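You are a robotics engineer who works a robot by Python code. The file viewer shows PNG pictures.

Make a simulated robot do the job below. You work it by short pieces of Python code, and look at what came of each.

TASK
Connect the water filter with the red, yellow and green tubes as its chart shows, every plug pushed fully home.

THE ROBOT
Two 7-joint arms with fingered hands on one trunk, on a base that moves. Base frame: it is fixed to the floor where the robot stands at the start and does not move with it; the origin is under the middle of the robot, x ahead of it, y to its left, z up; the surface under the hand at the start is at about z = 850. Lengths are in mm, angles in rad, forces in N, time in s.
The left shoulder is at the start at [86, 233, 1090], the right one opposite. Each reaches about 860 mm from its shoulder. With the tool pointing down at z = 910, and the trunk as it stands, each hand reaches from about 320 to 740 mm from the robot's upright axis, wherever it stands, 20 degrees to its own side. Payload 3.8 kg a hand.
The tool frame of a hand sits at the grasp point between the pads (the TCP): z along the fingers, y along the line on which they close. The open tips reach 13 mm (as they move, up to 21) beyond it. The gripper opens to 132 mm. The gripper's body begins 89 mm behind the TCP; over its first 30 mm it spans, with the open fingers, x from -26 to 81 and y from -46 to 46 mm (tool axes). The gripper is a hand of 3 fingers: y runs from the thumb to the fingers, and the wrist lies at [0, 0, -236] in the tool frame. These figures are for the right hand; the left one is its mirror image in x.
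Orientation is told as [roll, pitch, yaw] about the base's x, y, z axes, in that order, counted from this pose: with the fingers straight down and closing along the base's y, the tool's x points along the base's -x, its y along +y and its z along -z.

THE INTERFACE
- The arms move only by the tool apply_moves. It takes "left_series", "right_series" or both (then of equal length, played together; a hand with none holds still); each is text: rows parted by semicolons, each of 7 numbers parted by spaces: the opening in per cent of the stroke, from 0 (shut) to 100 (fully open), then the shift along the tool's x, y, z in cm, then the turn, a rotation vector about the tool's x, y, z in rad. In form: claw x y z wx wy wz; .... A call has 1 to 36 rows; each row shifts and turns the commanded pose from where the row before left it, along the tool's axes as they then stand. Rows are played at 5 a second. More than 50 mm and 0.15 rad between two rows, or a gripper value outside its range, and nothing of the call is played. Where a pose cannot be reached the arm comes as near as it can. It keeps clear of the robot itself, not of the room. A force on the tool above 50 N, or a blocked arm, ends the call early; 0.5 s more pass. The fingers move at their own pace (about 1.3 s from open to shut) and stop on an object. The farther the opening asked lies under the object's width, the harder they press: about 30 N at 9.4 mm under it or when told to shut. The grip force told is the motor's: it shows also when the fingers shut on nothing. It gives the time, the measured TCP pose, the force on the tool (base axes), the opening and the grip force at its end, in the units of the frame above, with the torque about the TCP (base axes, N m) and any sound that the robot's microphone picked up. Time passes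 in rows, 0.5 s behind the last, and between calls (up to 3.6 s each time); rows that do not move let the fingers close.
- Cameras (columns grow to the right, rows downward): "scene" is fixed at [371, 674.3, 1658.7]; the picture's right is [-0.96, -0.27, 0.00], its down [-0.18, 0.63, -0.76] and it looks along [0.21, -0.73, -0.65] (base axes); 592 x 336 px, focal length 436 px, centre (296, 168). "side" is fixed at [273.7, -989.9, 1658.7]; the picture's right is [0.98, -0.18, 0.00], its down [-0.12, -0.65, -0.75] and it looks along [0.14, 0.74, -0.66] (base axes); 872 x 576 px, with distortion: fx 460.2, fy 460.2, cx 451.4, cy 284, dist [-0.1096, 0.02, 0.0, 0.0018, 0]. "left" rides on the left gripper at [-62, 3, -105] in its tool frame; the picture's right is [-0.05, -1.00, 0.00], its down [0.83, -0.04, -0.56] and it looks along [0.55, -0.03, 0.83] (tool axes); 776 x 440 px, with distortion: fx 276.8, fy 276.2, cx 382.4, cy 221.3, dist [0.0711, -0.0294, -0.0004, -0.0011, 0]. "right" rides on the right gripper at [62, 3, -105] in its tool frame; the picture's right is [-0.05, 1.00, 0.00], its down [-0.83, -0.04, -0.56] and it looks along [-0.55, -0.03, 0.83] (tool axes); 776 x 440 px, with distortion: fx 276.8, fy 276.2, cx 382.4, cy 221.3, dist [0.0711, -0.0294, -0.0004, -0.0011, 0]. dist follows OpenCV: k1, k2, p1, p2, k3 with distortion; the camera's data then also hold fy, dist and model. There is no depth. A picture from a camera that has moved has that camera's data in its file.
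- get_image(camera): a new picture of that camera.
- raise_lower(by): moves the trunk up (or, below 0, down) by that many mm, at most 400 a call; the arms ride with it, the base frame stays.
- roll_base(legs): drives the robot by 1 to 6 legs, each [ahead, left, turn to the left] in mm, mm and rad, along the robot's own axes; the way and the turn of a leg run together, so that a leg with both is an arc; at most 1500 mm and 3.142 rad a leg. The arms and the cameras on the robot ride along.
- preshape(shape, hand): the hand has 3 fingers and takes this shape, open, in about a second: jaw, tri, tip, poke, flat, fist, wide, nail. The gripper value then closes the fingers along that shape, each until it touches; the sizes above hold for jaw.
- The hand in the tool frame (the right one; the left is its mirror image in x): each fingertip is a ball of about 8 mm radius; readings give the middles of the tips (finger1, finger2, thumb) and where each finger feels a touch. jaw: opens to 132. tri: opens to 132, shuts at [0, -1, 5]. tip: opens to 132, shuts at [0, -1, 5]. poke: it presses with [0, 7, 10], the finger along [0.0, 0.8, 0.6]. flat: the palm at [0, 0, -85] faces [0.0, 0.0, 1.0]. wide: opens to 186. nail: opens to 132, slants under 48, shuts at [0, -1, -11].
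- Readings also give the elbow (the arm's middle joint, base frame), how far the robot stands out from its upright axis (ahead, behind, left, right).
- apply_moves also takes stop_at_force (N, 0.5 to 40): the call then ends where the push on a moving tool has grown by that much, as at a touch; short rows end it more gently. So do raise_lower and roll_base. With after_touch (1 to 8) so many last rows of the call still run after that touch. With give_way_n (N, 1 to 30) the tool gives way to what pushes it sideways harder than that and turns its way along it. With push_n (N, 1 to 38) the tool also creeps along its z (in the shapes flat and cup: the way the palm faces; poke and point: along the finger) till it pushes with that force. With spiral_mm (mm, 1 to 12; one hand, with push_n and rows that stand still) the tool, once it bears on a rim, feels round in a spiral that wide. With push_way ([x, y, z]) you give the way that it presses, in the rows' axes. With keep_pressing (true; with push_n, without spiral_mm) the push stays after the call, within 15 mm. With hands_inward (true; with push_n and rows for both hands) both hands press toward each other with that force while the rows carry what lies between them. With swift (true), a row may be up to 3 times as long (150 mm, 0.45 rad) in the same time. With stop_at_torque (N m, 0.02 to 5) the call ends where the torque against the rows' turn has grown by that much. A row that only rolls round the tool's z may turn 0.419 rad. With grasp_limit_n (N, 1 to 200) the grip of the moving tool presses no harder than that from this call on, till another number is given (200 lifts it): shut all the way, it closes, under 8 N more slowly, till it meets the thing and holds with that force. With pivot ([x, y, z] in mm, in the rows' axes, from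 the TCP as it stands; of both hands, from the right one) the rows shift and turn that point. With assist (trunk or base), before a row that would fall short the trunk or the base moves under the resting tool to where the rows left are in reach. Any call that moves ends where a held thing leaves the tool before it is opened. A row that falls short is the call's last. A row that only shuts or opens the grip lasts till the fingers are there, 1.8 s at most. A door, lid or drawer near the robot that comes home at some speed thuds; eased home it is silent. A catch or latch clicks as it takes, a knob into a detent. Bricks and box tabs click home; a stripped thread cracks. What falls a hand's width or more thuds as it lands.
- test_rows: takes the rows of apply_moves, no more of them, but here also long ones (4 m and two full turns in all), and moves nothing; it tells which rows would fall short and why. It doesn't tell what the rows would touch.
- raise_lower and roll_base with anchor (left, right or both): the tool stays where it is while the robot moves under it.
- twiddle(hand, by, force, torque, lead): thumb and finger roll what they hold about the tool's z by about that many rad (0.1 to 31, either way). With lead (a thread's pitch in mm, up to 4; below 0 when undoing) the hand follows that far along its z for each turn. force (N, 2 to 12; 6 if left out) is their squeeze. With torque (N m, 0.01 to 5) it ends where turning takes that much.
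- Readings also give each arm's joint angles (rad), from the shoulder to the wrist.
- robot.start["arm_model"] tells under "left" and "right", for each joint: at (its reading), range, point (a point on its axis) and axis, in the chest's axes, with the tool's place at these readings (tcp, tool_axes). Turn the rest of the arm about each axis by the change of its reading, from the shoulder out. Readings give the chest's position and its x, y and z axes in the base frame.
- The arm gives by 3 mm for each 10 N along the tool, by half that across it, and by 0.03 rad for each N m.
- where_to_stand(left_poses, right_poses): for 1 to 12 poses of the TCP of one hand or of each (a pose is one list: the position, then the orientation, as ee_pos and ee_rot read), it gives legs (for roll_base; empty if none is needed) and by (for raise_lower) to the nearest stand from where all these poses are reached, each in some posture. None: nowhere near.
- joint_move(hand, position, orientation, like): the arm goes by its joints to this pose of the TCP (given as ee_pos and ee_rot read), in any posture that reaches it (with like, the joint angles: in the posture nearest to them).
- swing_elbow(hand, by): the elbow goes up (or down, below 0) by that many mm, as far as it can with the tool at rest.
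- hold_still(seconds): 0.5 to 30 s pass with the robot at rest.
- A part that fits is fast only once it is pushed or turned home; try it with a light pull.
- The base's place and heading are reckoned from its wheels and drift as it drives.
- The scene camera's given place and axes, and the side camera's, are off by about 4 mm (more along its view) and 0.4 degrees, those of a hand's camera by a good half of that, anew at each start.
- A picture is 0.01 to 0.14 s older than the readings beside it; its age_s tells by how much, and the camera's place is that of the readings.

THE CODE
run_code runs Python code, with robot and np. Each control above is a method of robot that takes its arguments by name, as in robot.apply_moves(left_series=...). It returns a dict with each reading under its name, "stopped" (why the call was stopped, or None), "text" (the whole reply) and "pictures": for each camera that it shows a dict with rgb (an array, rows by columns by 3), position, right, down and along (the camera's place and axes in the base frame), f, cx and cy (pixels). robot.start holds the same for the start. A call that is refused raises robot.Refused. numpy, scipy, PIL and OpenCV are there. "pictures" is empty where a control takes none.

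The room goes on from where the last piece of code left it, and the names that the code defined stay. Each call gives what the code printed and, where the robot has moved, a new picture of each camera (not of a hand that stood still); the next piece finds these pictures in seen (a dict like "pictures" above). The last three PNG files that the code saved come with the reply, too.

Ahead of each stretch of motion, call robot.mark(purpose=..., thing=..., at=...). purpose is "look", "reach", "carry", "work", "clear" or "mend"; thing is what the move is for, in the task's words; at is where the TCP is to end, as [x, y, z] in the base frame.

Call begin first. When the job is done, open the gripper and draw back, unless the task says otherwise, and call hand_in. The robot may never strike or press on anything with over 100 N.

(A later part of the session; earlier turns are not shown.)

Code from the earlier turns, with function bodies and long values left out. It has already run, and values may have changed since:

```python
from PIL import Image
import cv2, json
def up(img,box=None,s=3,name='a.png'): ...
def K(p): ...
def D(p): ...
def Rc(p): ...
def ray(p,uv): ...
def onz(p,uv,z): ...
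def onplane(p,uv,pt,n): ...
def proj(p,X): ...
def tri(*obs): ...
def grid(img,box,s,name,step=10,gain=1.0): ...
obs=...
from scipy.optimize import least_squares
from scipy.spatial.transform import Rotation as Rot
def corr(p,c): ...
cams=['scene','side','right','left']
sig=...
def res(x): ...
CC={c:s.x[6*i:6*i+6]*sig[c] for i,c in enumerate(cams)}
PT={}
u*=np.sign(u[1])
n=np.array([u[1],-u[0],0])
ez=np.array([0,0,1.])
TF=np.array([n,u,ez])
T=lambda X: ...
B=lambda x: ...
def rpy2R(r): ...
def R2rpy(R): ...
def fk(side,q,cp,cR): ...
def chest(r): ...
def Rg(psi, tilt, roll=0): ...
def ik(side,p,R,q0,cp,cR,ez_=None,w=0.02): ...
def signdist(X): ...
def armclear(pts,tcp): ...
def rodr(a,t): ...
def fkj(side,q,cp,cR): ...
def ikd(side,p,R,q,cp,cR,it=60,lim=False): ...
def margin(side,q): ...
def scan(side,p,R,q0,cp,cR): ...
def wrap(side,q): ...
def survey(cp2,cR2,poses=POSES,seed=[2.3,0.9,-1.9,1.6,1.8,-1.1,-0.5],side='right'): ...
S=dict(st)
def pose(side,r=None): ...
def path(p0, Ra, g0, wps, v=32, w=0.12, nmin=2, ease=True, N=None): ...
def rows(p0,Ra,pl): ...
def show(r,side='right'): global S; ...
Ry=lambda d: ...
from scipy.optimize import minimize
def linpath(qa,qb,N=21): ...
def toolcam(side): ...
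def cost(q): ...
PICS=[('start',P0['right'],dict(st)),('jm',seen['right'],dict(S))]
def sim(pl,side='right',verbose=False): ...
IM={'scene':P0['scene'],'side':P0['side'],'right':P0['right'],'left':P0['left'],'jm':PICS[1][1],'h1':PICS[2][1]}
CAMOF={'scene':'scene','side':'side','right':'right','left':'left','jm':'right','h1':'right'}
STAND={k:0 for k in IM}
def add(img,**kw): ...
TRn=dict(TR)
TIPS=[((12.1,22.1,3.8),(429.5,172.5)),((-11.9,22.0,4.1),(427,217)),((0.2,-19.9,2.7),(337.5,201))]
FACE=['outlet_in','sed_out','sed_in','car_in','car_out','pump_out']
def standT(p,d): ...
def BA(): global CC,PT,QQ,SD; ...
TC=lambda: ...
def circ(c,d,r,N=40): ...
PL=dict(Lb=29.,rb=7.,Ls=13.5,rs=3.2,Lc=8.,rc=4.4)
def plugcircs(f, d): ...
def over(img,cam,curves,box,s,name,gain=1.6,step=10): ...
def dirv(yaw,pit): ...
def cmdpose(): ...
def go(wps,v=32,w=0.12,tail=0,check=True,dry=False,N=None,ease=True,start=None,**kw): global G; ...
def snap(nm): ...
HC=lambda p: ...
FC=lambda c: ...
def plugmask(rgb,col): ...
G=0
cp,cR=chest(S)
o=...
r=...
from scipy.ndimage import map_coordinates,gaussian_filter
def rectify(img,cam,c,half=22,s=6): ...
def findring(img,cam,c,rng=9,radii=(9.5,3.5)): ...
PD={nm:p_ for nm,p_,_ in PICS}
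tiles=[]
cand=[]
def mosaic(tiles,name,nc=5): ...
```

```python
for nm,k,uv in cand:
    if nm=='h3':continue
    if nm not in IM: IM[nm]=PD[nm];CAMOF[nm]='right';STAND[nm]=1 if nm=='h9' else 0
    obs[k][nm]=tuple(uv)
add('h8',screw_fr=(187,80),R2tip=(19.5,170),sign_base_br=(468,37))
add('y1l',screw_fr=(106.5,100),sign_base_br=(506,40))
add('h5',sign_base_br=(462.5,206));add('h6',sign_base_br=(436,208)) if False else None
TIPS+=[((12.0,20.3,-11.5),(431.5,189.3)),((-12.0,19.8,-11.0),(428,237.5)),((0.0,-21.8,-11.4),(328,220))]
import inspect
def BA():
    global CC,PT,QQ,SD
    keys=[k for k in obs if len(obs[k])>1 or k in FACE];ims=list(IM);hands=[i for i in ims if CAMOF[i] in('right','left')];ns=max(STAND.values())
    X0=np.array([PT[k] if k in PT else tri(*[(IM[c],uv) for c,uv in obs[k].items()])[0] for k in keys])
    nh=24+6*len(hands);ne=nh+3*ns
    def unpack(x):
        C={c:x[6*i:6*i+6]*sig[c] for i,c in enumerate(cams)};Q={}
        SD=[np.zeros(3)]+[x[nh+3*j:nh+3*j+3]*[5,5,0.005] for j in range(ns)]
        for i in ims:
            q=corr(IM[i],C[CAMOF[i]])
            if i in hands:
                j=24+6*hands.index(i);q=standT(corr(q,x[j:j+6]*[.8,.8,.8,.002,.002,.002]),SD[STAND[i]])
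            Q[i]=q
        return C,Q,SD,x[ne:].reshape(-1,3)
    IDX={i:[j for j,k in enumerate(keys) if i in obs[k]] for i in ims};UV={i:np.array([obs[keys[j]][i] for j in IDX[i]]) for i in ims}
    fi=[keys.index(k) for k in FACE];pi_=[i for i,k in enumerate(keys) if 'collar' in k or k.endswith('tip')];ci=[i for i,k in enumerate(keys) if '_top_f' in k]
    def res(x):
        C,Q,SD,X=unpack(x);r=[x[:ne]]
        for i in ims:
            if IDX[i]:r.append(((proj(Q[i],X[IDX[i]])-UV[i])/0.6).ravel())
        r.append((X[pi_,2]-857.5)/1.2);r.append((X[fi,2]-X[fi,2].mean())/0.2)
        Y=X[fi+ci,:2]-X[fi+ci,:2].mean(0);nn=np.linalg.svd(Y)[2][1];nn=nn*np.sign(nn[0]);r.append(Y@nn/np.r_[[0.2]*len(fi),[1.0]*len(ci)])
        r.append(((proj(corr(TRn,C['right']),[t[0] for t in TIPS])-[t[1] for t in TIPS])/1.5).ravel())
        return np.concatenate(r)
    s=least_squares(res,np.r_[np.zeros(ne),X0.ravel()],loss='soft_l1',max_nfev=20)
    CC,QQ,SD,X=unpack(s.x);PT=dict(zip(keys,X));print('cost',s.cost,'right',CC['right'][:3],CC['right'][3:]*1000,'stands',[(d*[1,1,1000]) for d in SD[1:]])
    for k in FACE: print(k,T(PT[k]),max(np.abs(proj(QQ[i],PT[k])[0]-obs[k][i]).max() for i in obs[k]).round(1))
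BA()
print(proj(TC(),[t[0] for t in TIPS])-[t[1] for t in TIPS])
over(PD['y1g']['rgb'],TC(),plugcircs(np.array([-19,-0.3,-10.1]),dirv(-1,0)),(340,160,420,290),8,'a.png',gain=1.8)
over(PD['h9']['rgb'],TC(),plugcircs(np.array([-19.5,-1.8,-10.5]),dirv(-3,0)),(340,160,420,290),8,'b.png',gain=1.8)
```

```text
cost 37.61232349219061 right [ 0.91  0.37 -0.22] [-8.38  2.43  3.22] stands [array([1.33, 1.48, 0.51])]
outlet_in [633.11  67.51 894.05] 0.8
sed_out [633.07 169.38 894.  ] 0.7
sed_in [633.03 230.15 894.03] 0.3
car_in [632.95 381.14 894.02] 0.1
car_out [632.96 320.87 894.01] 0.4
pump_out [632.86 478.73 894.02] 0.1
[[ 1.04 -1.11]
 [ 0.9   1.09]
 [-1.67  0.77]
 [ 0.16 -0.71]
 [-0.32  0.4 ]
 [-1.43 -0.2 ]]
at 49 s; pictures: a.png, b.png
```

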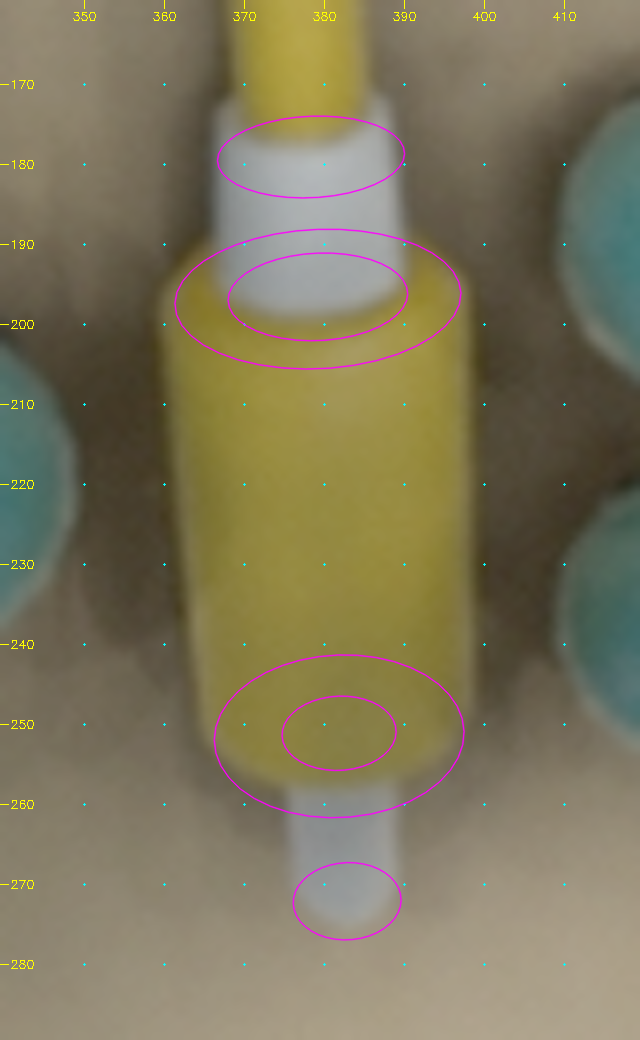

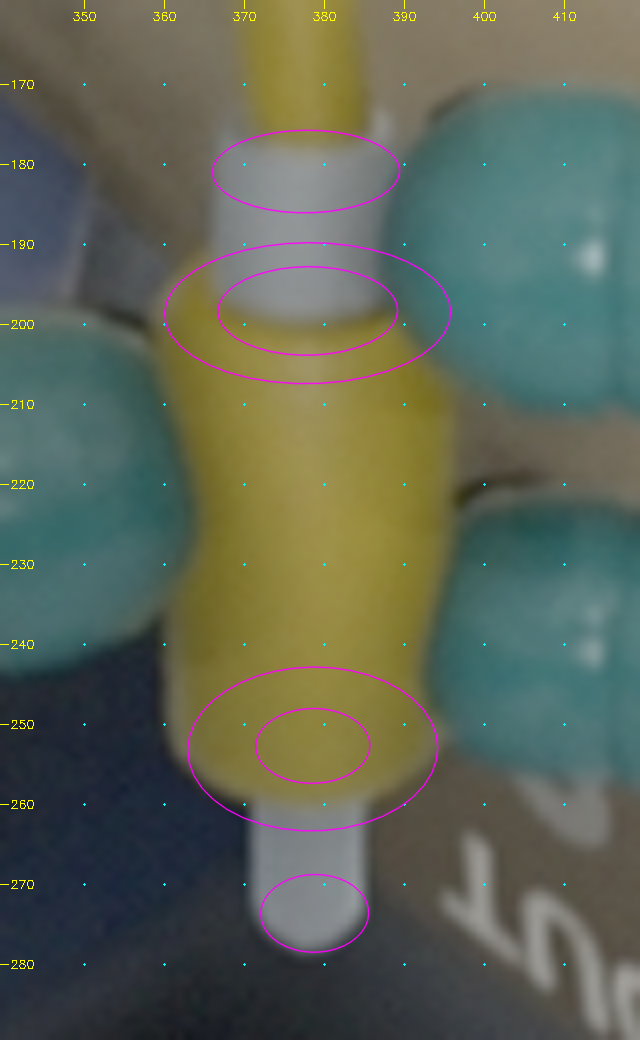

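```python
PL.update(rb=7.5,Lb=28.,Ls=14.,rs=3.0,Lc=9.,rc=4.5)
def unstand(X):
    d=SD[-1];c0=np.array([650.,100,0]);return rodr(ez,-d[2])@(X-c0-np.array([d[0],d[1],0]))+c0
def plugpose(tip_uv,rear_uv,z=-11.):
    t=onplane(TC(),tip_uv,[0,0,z],ez);b=onplane(TC(),rear_uv,[0,0,z],ez);d=(t-b)/np.linalg.norm(t-b);print('tip',t,'rear',b,'len',np.linalg.norm(t-b).round(1),'yaw',np.degrees(np.arctan2(d[1],-d[0])).round(1));return t,d
tp,dp=plugpose((378.2,270.7),(377.2,196.5))
def aim(port,gap,roll,tp,dp,du=0,dz=0):
    # pose that puts the ball centre of the plug's tip gap mm before the port
    Ra=Rg(0,0,roll);ax=np.cross(dp,[-1,0,0]);Rf=Ra@Rot.from_rotvec(ax/ (np.linalg.norm(ax)+1e-9)*np.arcsin(np.linalg.norm(ax))).as_matrix()
    return unstand(PT[port])-n*gap+u*du+ez*dz-Rf@tp,Rf
pa,Ra=aim('car_in',20,-5,tp,dp);print(T(pa),TF@Ra@dp)
r=go([(B((578,385,925)),Rg(15,0,-3),0),(pa,Ra,0)],v=16,w=0.12)
```

```text
tip [-30.15  -2.61 -11.  ] rear [  9.48  -0.55 -11.  ] len 39.7 yaw -3.0
[581.92 379.39 882.97] [ 1. -0.  0.]
sim: rows 10 err 0.0 clr 39 margin 0.33 q [ 2.14  0.4  -2.23  1.03  2.37 -1.12 -0.61] elbow [ 417.  187. 1248.]
t 51.4 stopped None | T [579.9 379.6 882.5] psi 2.8 tilt -0.5 F [-0.9  0.1 -1.6] tq [0.0, 0.02, 0.0] w 8.1 ff 9.9
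 q [2.093, 0.422, -2.133, 1.019, 2.265, -1.166, -0.571] elbow [ 423.  179. 1239.] clr [71. 36. 96.] chest [97.2, 254.0, 1154.5] base [87.1, 253.3, -0.006]
 > right_fingertips: [[11.5, 10.8, -10.9], [-11.3, 11.2, -10.9], [0.3, -14.2, -11.7]]
 > right_touch: [[8.1, 5.8, -11.8], [-10.7, 6.0, -11.2], [0.2, -7.9, -11.2]]
 > right joints allow a turn about the tool's z of: [3.665, -2.443]
at 51 s; pictures: scene, right, side
```

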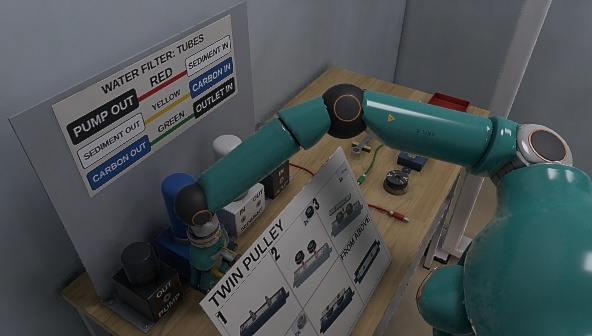

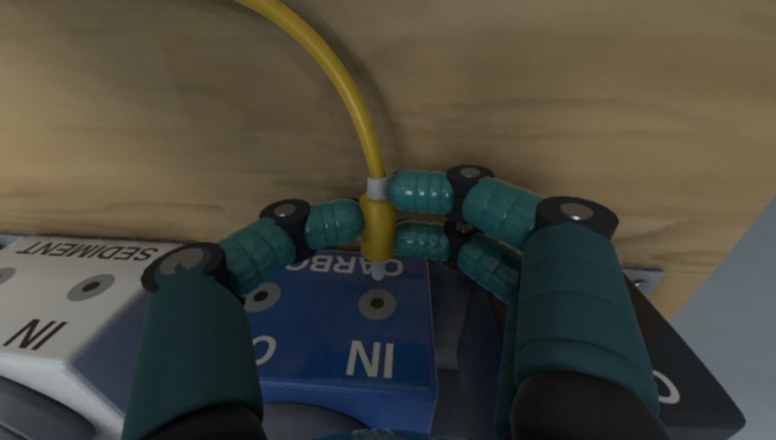

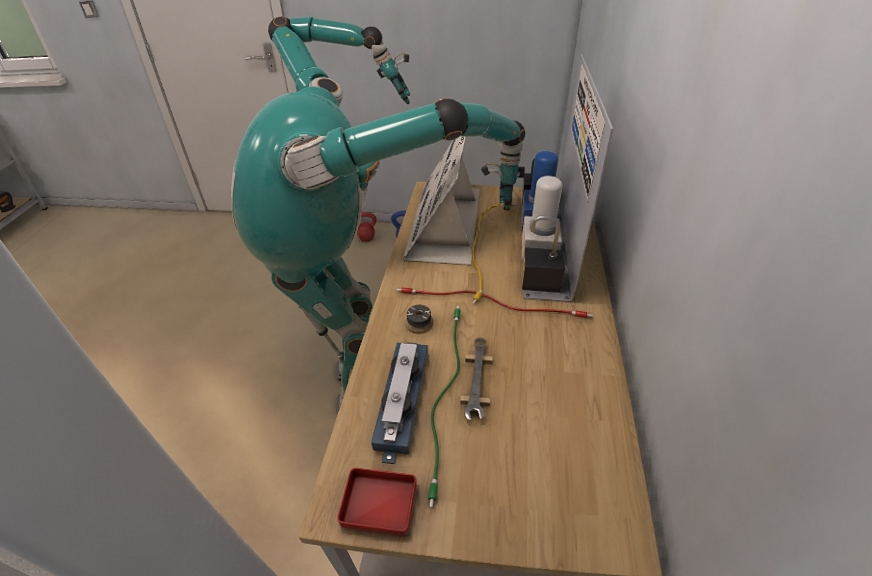

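```python
def locate(pic,ports,target,tip_uv,z=-11.,name='a.png',extra={}):
    cam=HC(pic);uvs=[];tiles=[];ks=[]
    for k in ports:
        uv,d,scr,kk,vis=findring(pic['rgb'],cam,PT[k],rng=5);print(k,uv,d,round(scr,2),round(kk,1));uvs.append(uv);tiles.append(vis)
    X=np.array([PT[k] for k in ports]+[PT[k] for k in extra]);uvs=np.array(uvs+list(extra.values()))
    f=lambda x:np.r_[((proj(corr(cam,x*[1.2,1.2,1.2,.002,.002,.002]),X)-uvs)/0.4).ravel(),x]
    s=least_squares(f,np.zeros(6));c2=corr(cam,s.x*[1.2,1.2,1.2,.002,.002,.002]);print('res',(s.fun[:-6]*.4).round(1),'shift',T(c2['position']-cam['position']))
    tc=TC();t=onplane(tc,tip_uv,[0,0,z],ez);tw=c2['position']+Rc(c2).T@(Rc(tc)@(t-tc['position']))
    off=T(PT[target]-tw);print('tip tool',t,'port minus tip (n,u,z)',off)
    mosaic(tiles,name,len(tiles));return off,c2
pic=seen['right'];PICS.append(('c1',pic,dict(S)))
grid(pic['rgb'],(330,160,430,330),7,'b.png',gain=1.8)
off,c2=locate(pic,['car_in','car_out','sed_in'],'car_in',(378.2,271))
```

```text
car_in [376.81 302.85] [ 0.    0.26 -0.11] 2.35 1.4
car_out [260.59 295.89] [ 0.   -0.08  0.01] 2.2 0.8
sed_in [ 90.88 286.32] [ 0.   -0.76 -0.06] 2.19 -0.1
res [-0.1  0.1 -0.  -0.1  0.1  0. ] shift [ 0.68 -0.36 -0.49]
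tip tool [-30.34  -2.62 -11.  ] port minus tip (n,u,z) [21.09 -0.84  1.14]
at 51 s; pictures: b.png, a.png
```

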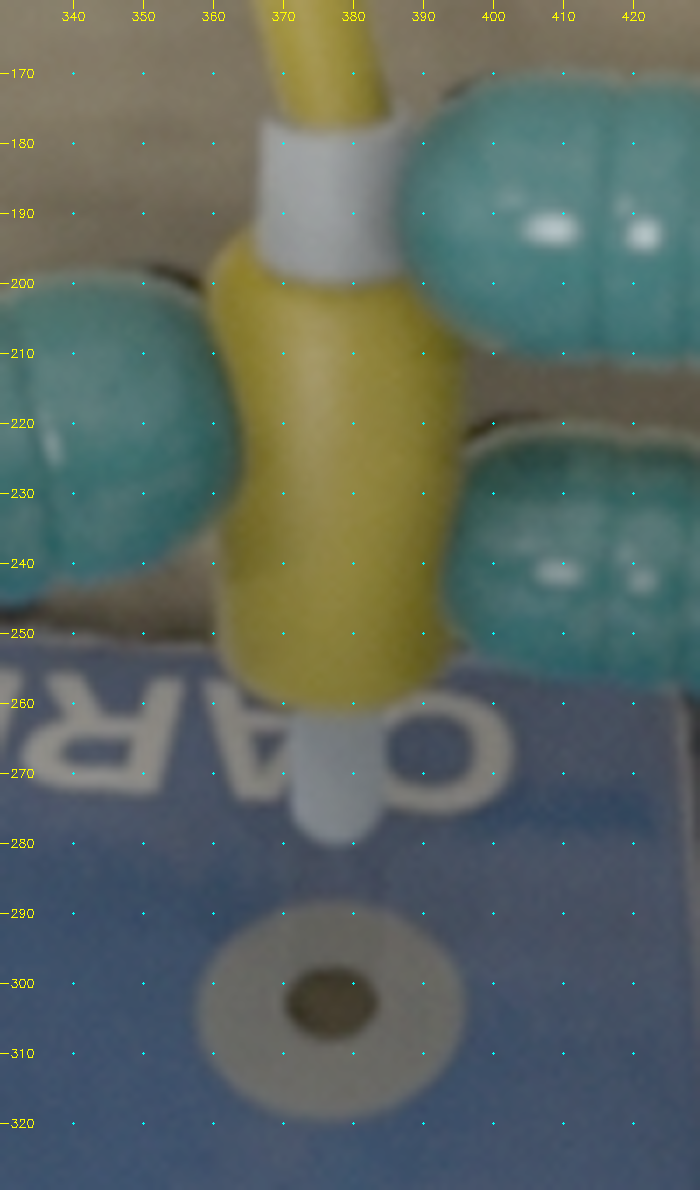

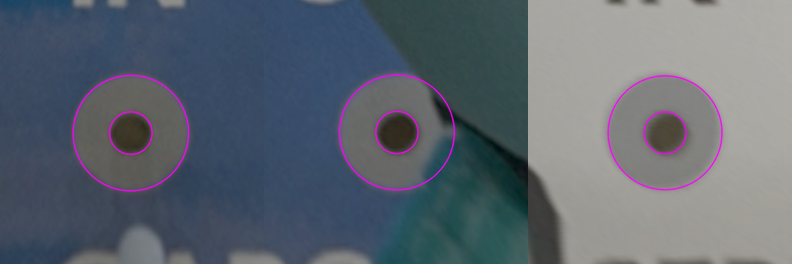

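```python
tp=onplane(TC(),(377.3,273.7),[0,0,-12.6],ez);print(tp)
off=off+np.array([0,0.3,-1.6])
def advance(off,tp,depth,dpitch=0,dyaw=0,N=6,Nfix=2,**kw):
    # first rows: lateral correction; ends with the tip's ball centre 'depth' mm beyond the face
    p,R=cmdpose();tw=p+R@tp
    R2=rodr(ez,np.radians(dyaw))@rodr(u,np.radians(dpitch))@R
    lat=off[1]*u+off[2]*ez;mid=max(off[0]-6,0)*0.7
    w1=tw+lat+mid*n-R2@tp;w2=tw+lat+(off[0]+depth)*n-R2@tp
    pl=path(p,R,G,[(w1,R2,G)],N=Nfix,ease=False)+path(w1,R2,G,[(w2,R2,G)],N=N,ease=False);sim(pl)
    r=robot.apply_moves(right_series=rows(p,R,pl),**kw);show(r);print('moved',T(pose('right')[0]-p));return r
robot.mark(purpose='work',thing='yellow tube plug into CARBON IN',at=list(B((614,380,882))))
r=advance(off,tp,4,dpitch=1.5,N=6,stop_at_force=3)
pic=snap('c2');grid(pic['rgb'],(330,160,430,330),7,'b.png',gain=1.8)
```

```text
[-30.48  -3.03 -12.6 ]
sim: rows 8 err 0.0 clr 28 margin 0.44 q [ 2.03  0.37 -2.11  0.81  2.3  -1.27 -0.69] elbow [ 422.  189. 1213.]
t 53.7 stopped stopped in row 8 (right hand): the force on the tool changed by as much as was asked; the commanded pose now lies on the row's line, as far along as the tool got | T [600.7 380.  881.1] psi 3.0 tilt -1.6 F [ 0.   0.3 -0.5] tq [0.02, 0.0, 0.04] w 7.3 ff 11.8
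 q [2.03, 0.386, -2.096, 0.841, 2.274, -1.251, -0.674] elbow [ 423.  188. 1214.] clr [ 50.  30. 123.] chest [97.1, 253.1, 1156.2] base [87.1, 253.3, -0.006]
 > right_fingertips: [[11.4, 9.8, -11.3], [-12.0, 10.8, -11.6], [0.8, -13.0, -12.4]]
 > right_touch: [[8.7, 5.8, -9.8], [-11.5, 5.9, -11.1], [0.2, -7.0, -12.1]]
 > right joints allow a turn about the tool's z of: [3.84, -2.443]
 > stopped in row 8 (right hand): the force on the tool changed by as much as was asked; the commanded pose now lies on the row's line, as far along as the tool got
moved [20.76  0.4  -1.88]
at 54 s; pictures: scene, right, side, b.png
```

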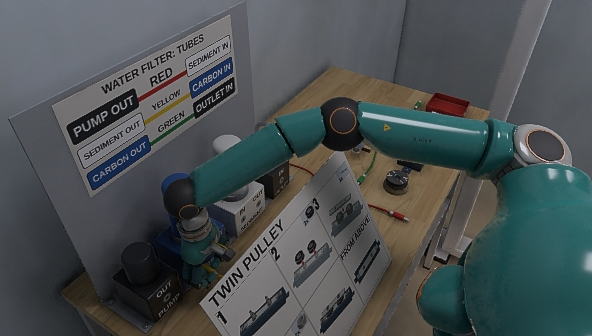

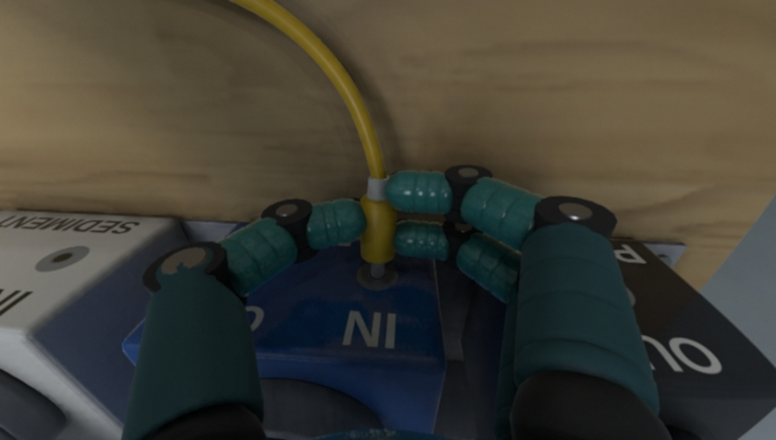

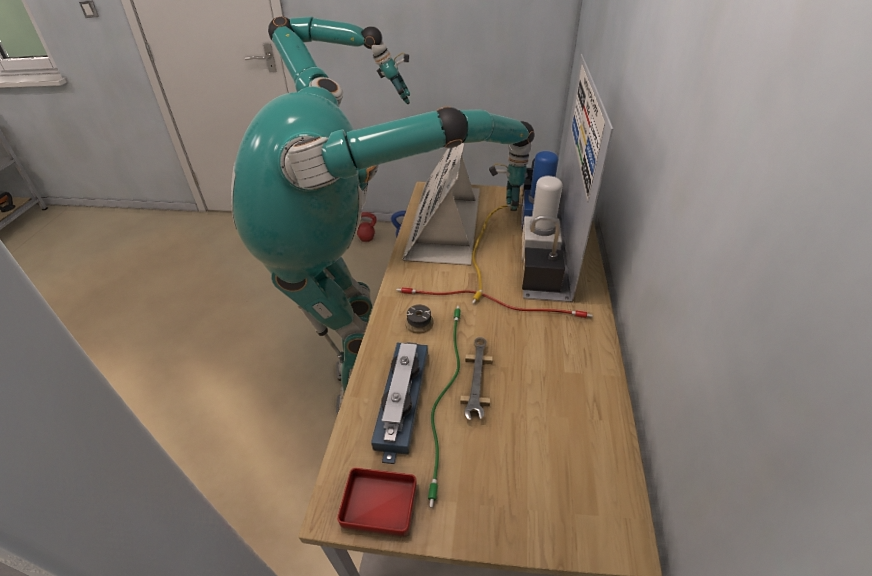

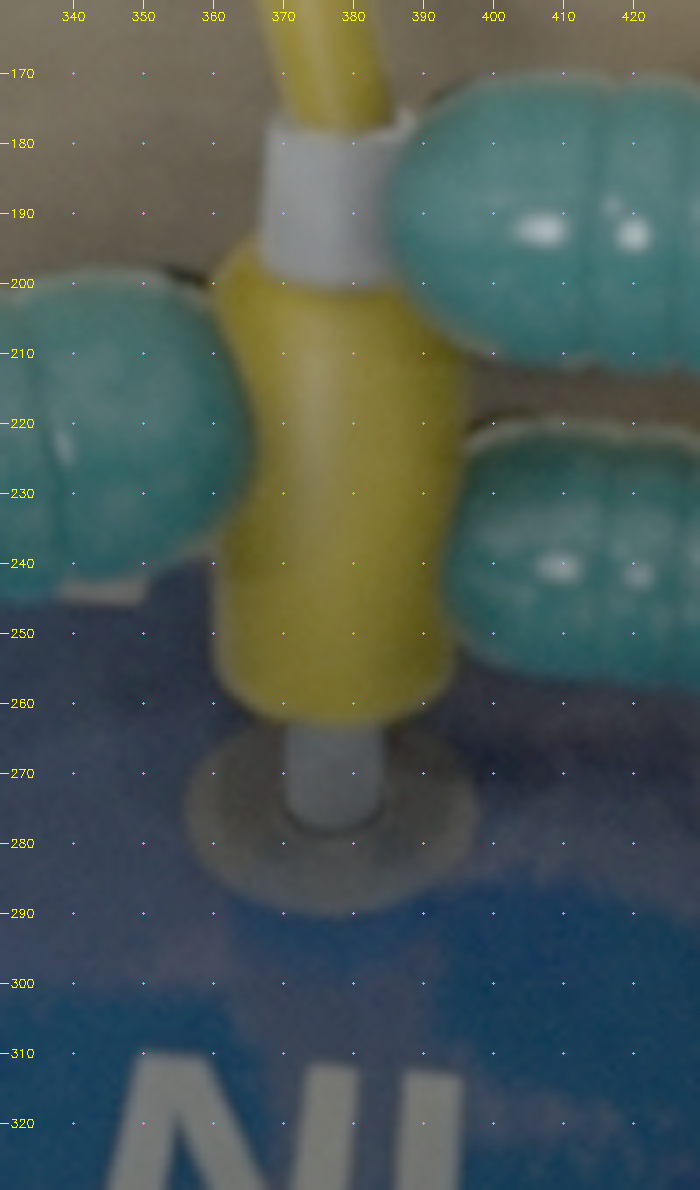

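```python
def push(dist,N=6,dz=0,du=0,**kw):
    p,R=pose('right');pl=path(p,R,G,[(p+n*dist+ez*dz+u*du,R,G)],N=N,ease=False);sim(pl)
    r=robot.apply_moves(right_series=rows(p,R,pl),**kw);show(r);print('moved',T(pose('right')[0]-p));return r
r=push(13,N=7,dz=0.7,stop_at_force=10)
pic=snap('c3');grid(pic['rgb'],(330,160,430,330),7,'b.png',gain=1.8)
```

```text
sim: rows 7 err 0.0 clr 21 margin 0.47 q [ 2.    0.35 -2.09  0.73  2.28 -1.29 -0.73] elbow [ 422.  194. 1203.]
t 55.9 stopped stopped in row 7 (right hand): the force on the tool changed by as much as was asked; the commanded pose now lies on the row's line, as far along as the tool got | T [604.6 379.8 884.8] psi 3.1 tilt -1.8 F [-3.9 -0.7  0.2] tq [-0.02, -0.03, 0.0] w 6.1 ff 13.4
 q [2.016, 0.37, -2.082, 0.789, 2.272, -1.281, -0.696] elbow [ 423.  188. 1208.] clr [ 44.  27. 127.] chest [96.6, 253.0, 1156.1] base [87.1, 253.3, -0.006]
 > right_fingertips: [[11.4, 9.8, -11.3], [-11.9, 11.1, -10.5], [-0.1, -14.5, -12.1]]
 > right_touch: [[8.3, 5.6, -9.7], [-10.7, 5.4, -10.6], [-0.3, -8.4, -10.5]]
 > right joints allow a turn about the tool's z of: [3.84, -2.269]
 > stopped in row 7 (right hand): the force on the tool changed by as much as was asked; the commanded pose now lies on the row's line, as far along as the tool got
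moved [ 3.82 -0.19  3.7 ]
at 56 s; pictures: scene, right, side, b.png
```

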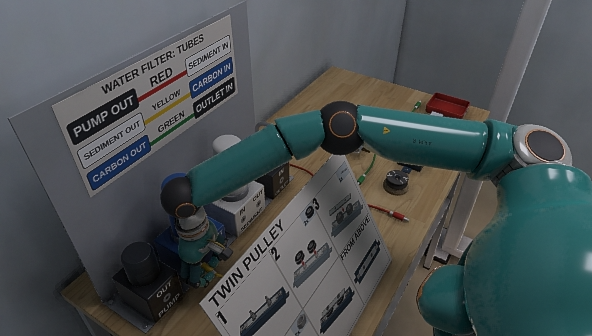

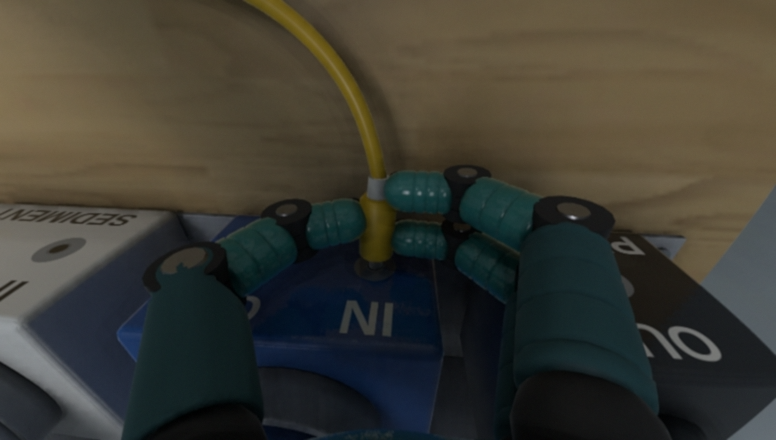

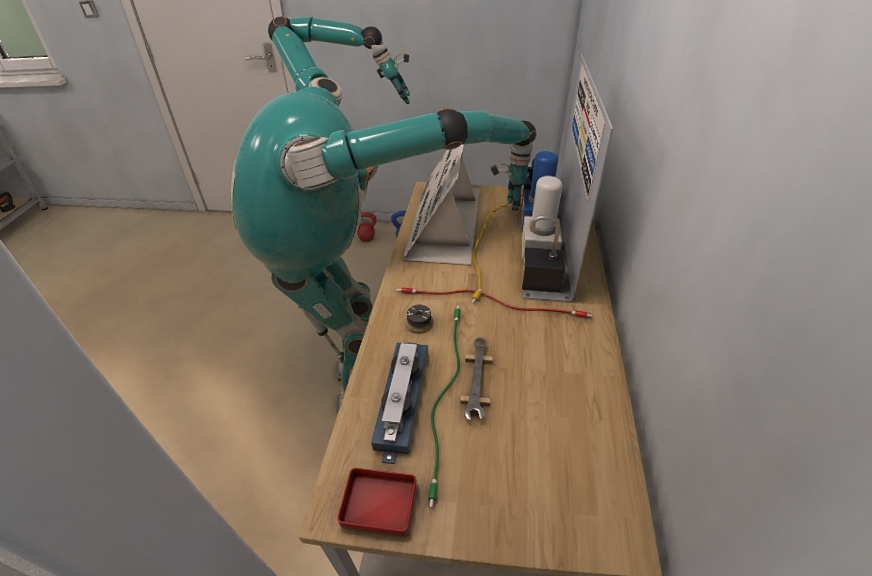

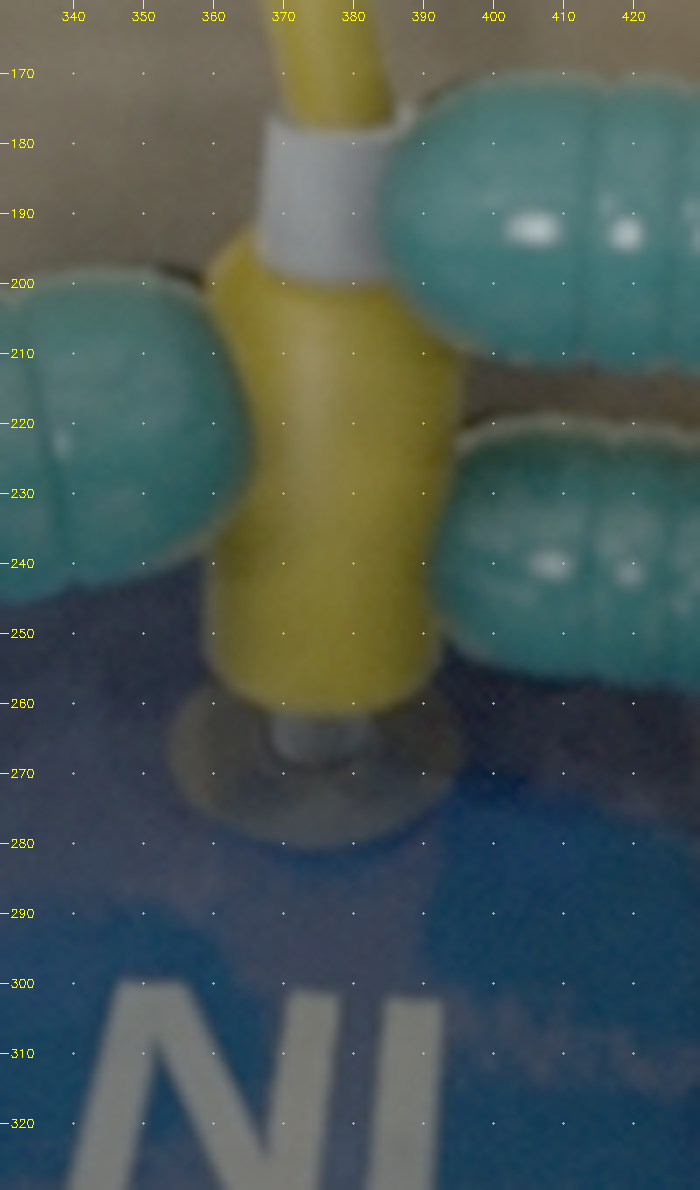

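```python
def press(F,k=6,**kw):
    p,R=pose('right');w=R.T@n
    r=robot.apply_moves(right_series='; '.join(['%.1f 0 0 0 0 0 0'%G]*k),push_n=F,push_way=[float(x) for x in w],**kw);show(r);print('moved',T(pose('right')[0]-p));return r
r=press(16,7)
pic=snap('c4');grid(pic['rgb'],(330,160,430,330),7,'b.png',gain=1.8)
```

```text
t 57.4 stopped None | T [606.4 381.2 883.6] psi 3.1 tilt -2.2 F [-16.7  -2.7   1.8] tq [-0.02, -0.18, -0.07] w 6.1 ff 14.4
 q [2.002, 0.356, -2.075, 0.747, 2.272, -1.302, -0.717] elbow [ 421.  195. 1207.] clr [ 39.  21. 129.] chest [94.0, 253.3, 1154.4] base [87.0, 253.3, -0.006]
 > right_fingertips: [[11.4, 9.8, -11.3], [-11.9, 10.0, -10.0], [-0.1, -14.5, -12.1]]
 > right_touch: [[8.0, 5.6, -8.2], [-11.4, 4.7, -11.3], [-1.6, -8.6, -11.2]]
 > right joints allow a turn about the tool's z of: [3.84, -2.269]
moved [ 1.87  1.41 -1.2 ]
at 57 s; pictures: scene, side, b.png
```

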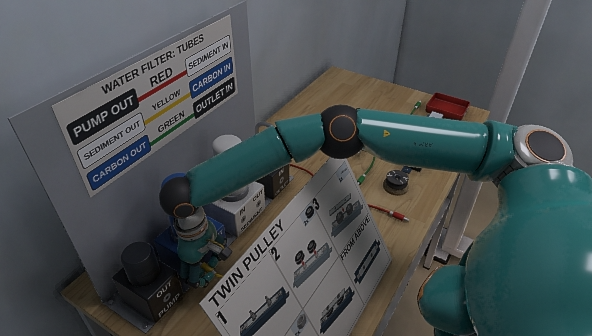

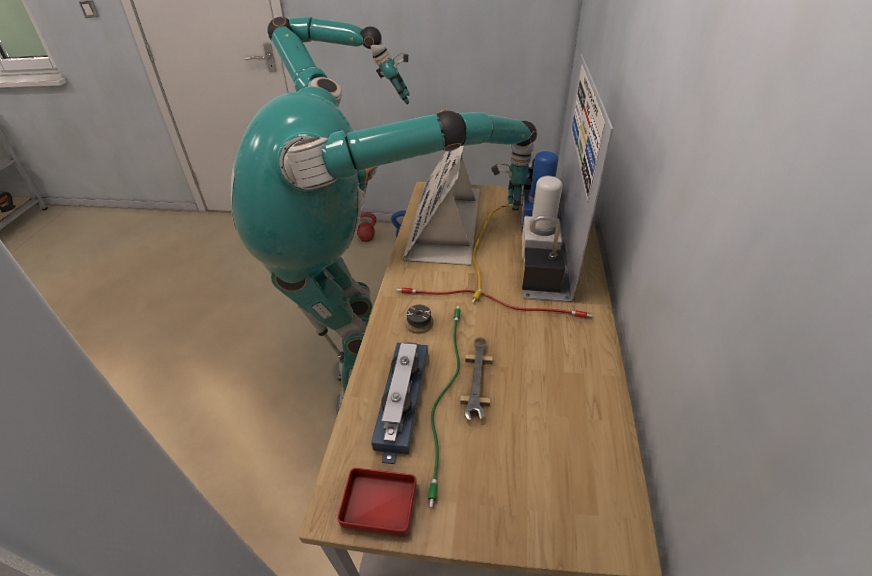

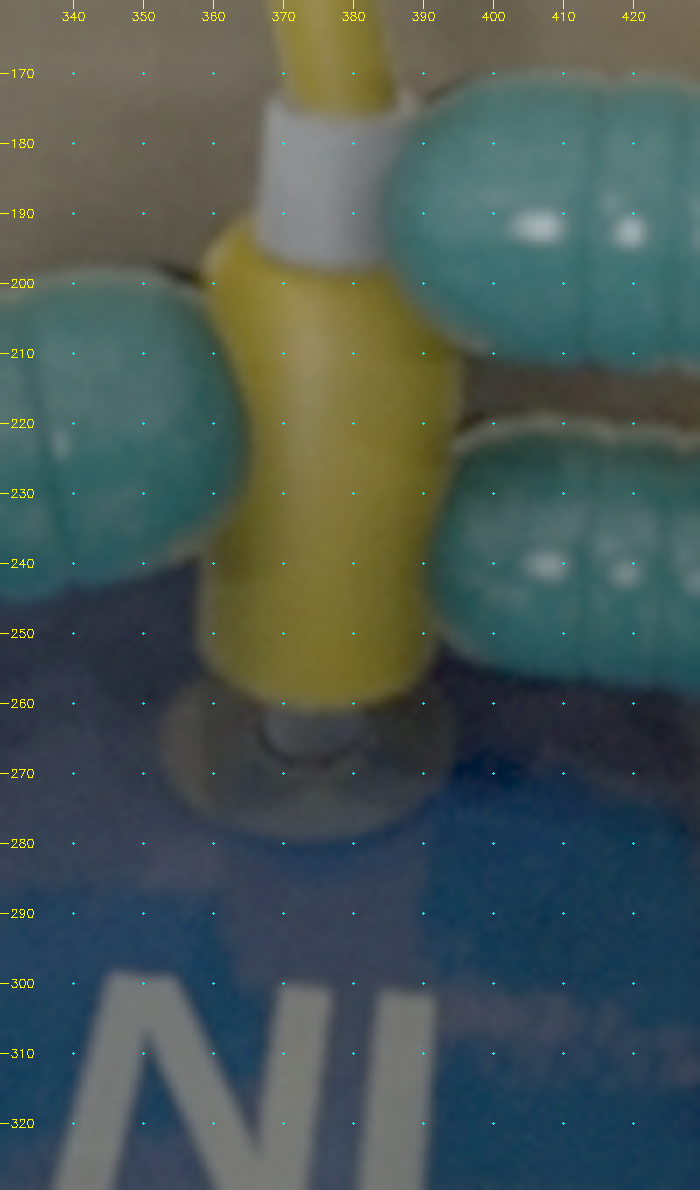

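```python
def ringfix(pic,uvs):
    cam=HC(pic);X=np.array([PT[k] for k in uvs]);U_=np.array(list(uvs.values()))
    sg=[1.5,1.5,1.5,.002,.002,.002]
    s=least_squares(lambda x:np.r_[((proj(corr(cam,x*sg),X)-U_)/0.4).ravel(),x],np.zeros(6));return corr(cam,s.x*sg)
def w2t(c2,X,vec=False):
    tc=TC();M=Rc(tc).T@Rc(c2)
    return M@X if vec else M@(X-c2['position'])+tc['position']
for nm,uvc in [('c2',(376.7,273.6)),('c3',(374.5,264.3)),('c4',(373.5,263.3))]:
    p_={a:b for a,b,_ in PICS}[nm]
    uv,d,scr,kk,vis=findring(p_['rgb'],HC(p_),PT['sed_in'],rng=5);uv2,d2,scr2,k2,vis2=findring(p_['rgb'],HC(p_),PT['car_in'],rng=4,radii=(9.5,));print(uv,uv2,scr2,k2)
    c2=ringfix(p_,dict(sed_in=uv,car_in=uvc));P_=w2t(c2,PT['car_in']);n_=w2t(c2,n,True);print(nm,P_,n_,'axis at x=10:',P_-n_*(10-P_[0])/-n_[0])
over(p_['rgb'],TC(),plugcircs(P_-7*n_,n_)+[circ(P_,n_,9.5)],(330,160,430,300),8,'a.png',gain=1.8)
grid(seen['side']['rgb'],(480,160,550,230),14,'b.png',gain=1.3)
```

```text
[ 62.32 257.46] [376.86 274.5 ] 0.613158983414808 2.4403697941943694
c2 [-29.88  -3.28 -13.2 ] [-1.   -0.05 -0.02] axis at x=10: [ 10.    -1.14 -12.32]
[ 58.64 248.56] [374.62 265.28] 0.6552719743793721 2.049334599298655
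c3 [-26.2   -4.08 -10.99] [-1.   -0.06 -0.03] axis at x=10: [ 10.    -2.04 -10.06]
[ 55.21 246.72] [373.66 264.39] 0.6333738146041422 1.8192439663701094
c4 [-24.71  -4.41 -11.79] [-1.   -0.06 -0.03] axis at x=10: [ 10.    -2.44 -10.61]
at 57 s; pictures: a.png, b.png
```

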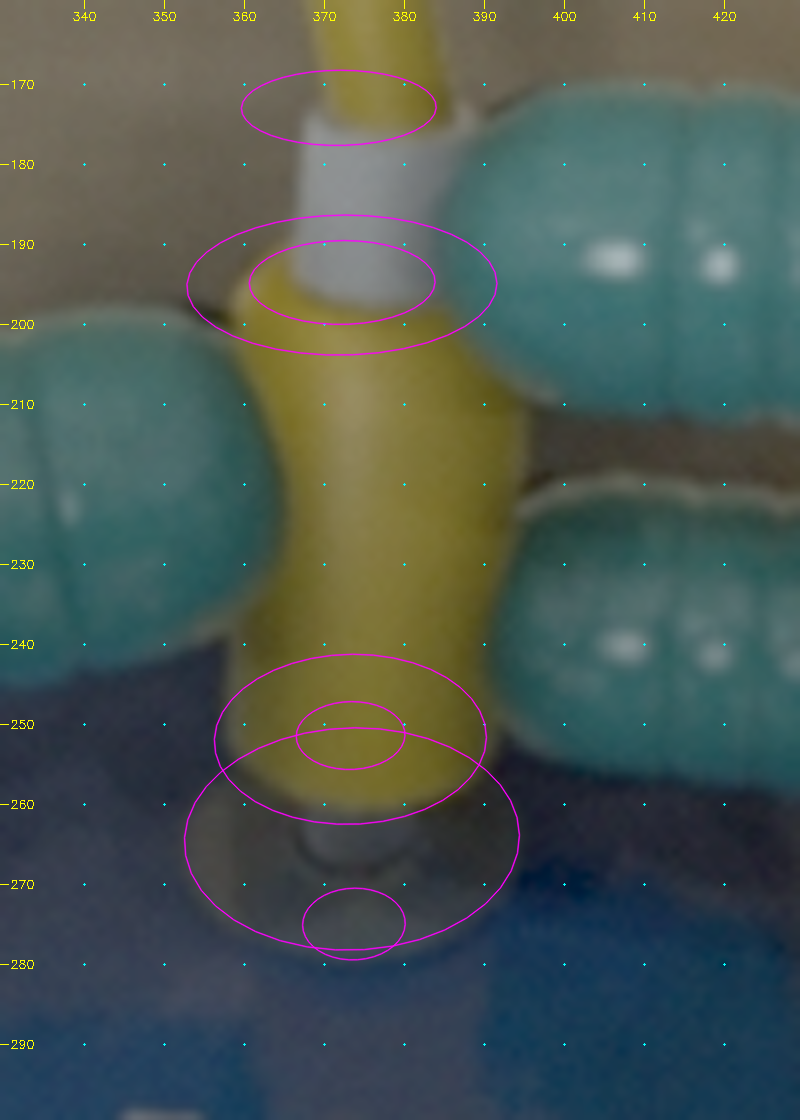

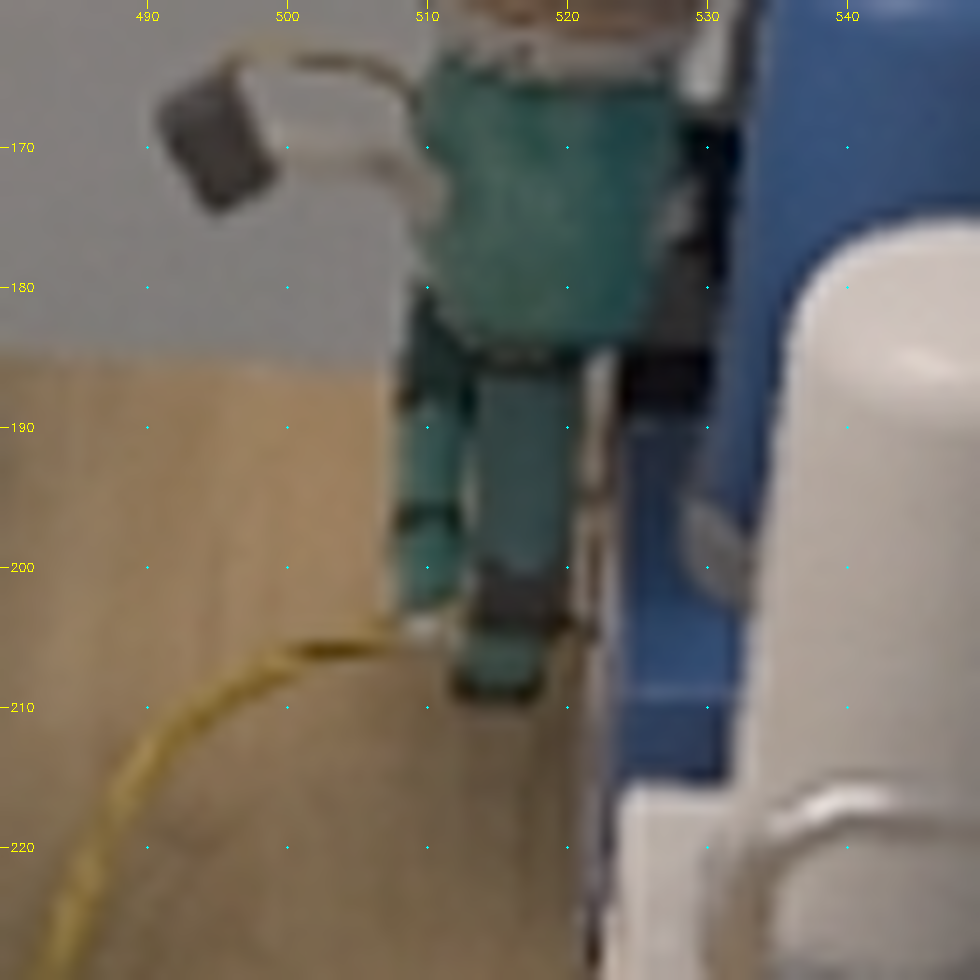

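```python
p,R=pose('right')
pl=path(p,R,0,[(p-1.8*u,R,0)],N=2,ease=False);pl+=[pl[-1]]*2
r=robot.apply_moves(right_series=rows(p,R,pl),grasp_limit_n=18);show(r)
r=press(20,7)
pic=snap('c5');grid(pic['rgb'],(330,160,430,330),7,'b.png',gain=1.8)
```

```text
t 58.3 stopped None | T [606.5 380.9 884.1] psi 3.1 tilt -2.2 F [-14.8  -2.1  -0.3] tq [-0.03, -0.13, -0.01] w 6.2 ff 18.5
 q [2.004, 0.36, -2.073, 0.754, 2.272, -1.299, -0.716] elbow [ 424.  192. 1208.] clr [ 39.  22. 129.] chest [94.4, 253.4, 1154.3] base [87.1, 253.3, -0.006]
 > right_fingertips: [[11.4, 9.8, -11.3], [-11.9, 10.0, -10.0], [-0.1, -14.5, -12.1]]
 > right_touch: [[7.8, 5.6, -8.6], [-10.7, 4.6, -10.8], [-0.3, -7.9, -10.3]]
 > right joints allow a turn about the tool's z of: [3.84, -2.269]
t 59.9 stopped None | T [607.6 380.1 884.4] psi 3.4 tilt -2.3 F [-20.8  -2.1   1.5] tq [-0.03, -0.15, 0.0] w 6.2 ff 18.1
 q [1.997, 0.354, -2.07, 0.733, 2.272, -1.311, -0.73] elbow [ 423.  192. 1203.] clr [ 37.  20. 131.] chest [93.8, 253.6, 1154.3] base [87.0, 253.3, -0.006]
 > right_fingertips: [[11.4, 9.8, -11.3], [-11.9, 10.0, -10.0], [0.2, -12.2, -11.8]]
 > right_touch: [[7.9, 6.1, -9.1], [-10.7, 5.3, -11.3], [-0.8, -8.7, -10.6]]
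 > right joints allow a turn about the tool's z of: [3.84, -2.269]
moved [ 1.09 -0.82  0.3 ]
at 60 s; pictures: scene, side, b.png
```

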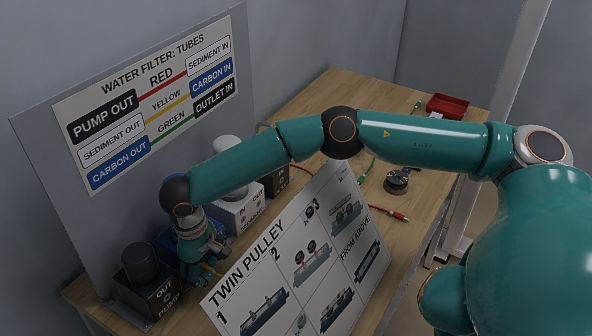

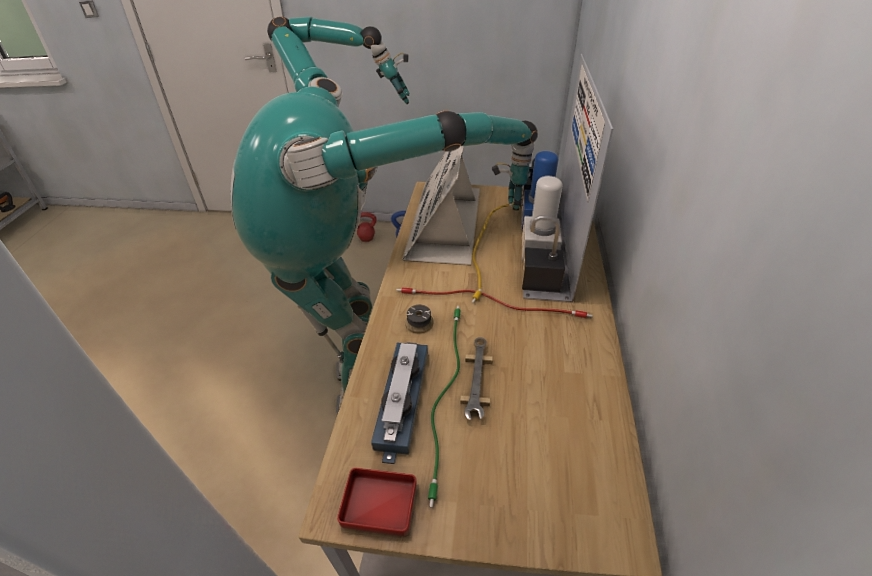

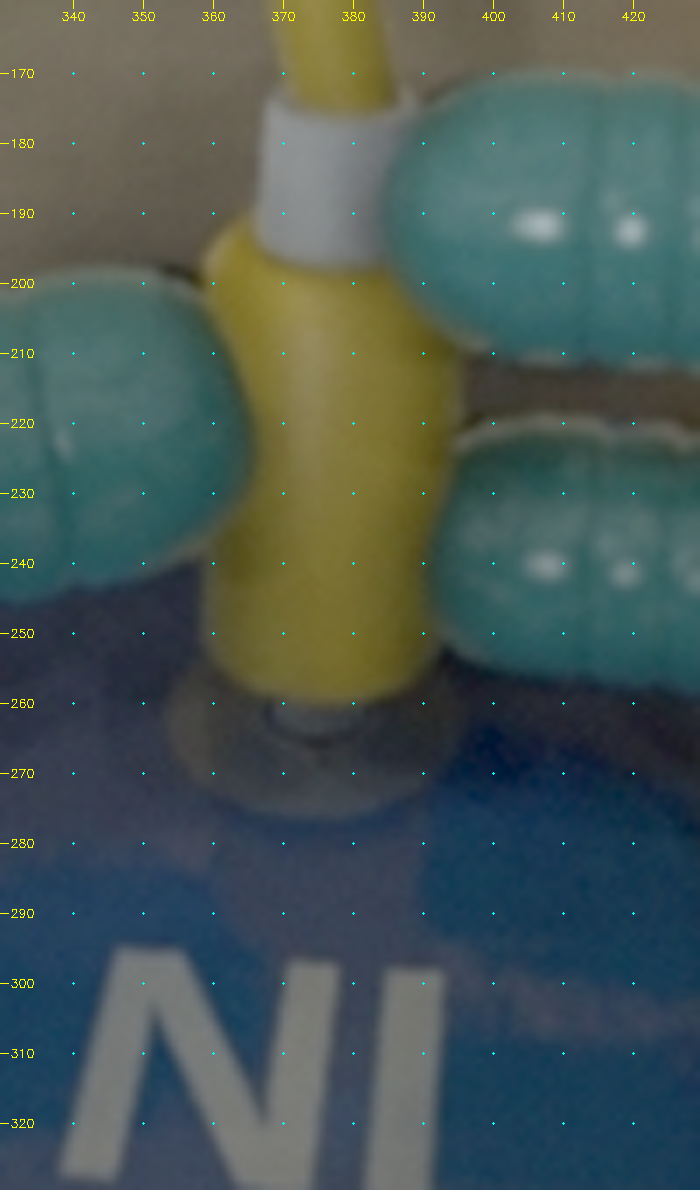

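```python
def press(F,k=6,lat=(0,0),nl=3,**kw):
    p,R=pose('right');w=R.T@n;s_=R.T@(lat[0]*u+lat[1]*ez)/10/nl
    rs=['%.1f %.4f %.4f %.4f 0 0 0'%(G,*s_)]*nl+['%.1f 0 0 0 0 0 0'%G]*(k-nl)
    r=robot.apply_moves(right_series='; '.join(rs),push_n=F,push_way=[float(x) for x in w],**kw);show(r);print('moved',T(pose('right')[0]-p));return r
r=press(21,8,lat=(-1.6,0.6))
pic=snap('c6');grid(pic['rgb'],(330,160,430,330),7,'b.png',gain=1.8)
```

```text
t 61.7 stopped None | T [614.1 380.8 885.7] psi 3.4 tilt -2.4 F [-19.7  -1.4   2.3] tq [-0.02, -0.17, 0.06] w 6.1 ff 17.7
 q [1.984, 0.34, -2.063, 0.682, 2.271, -1.33, -0.756] elbow [ 421.  195. 1198.] clr [ 32.  16. 136.] chest [93.6, 253.6, 1154.4] base [86.9, 253.3, -0.006]
 > right_fingertips: [[11.4, 9.8, -11.3], [-12.2, 11.9, -10.0], [0.2, -12.2, -11.8]]
 > right_touch: [[8.1, 6.2, -9.8], [-11.5, 4.6, -11.3], [-0.3, -8.1, -11.5]]
 > right joints allow a turn about the tool's z of: [3.84, -2.269]
 > heard: snap
moved [6.47 0.72 1.3 ]
at 62 s; pictures: scene, right, side, b.png
```

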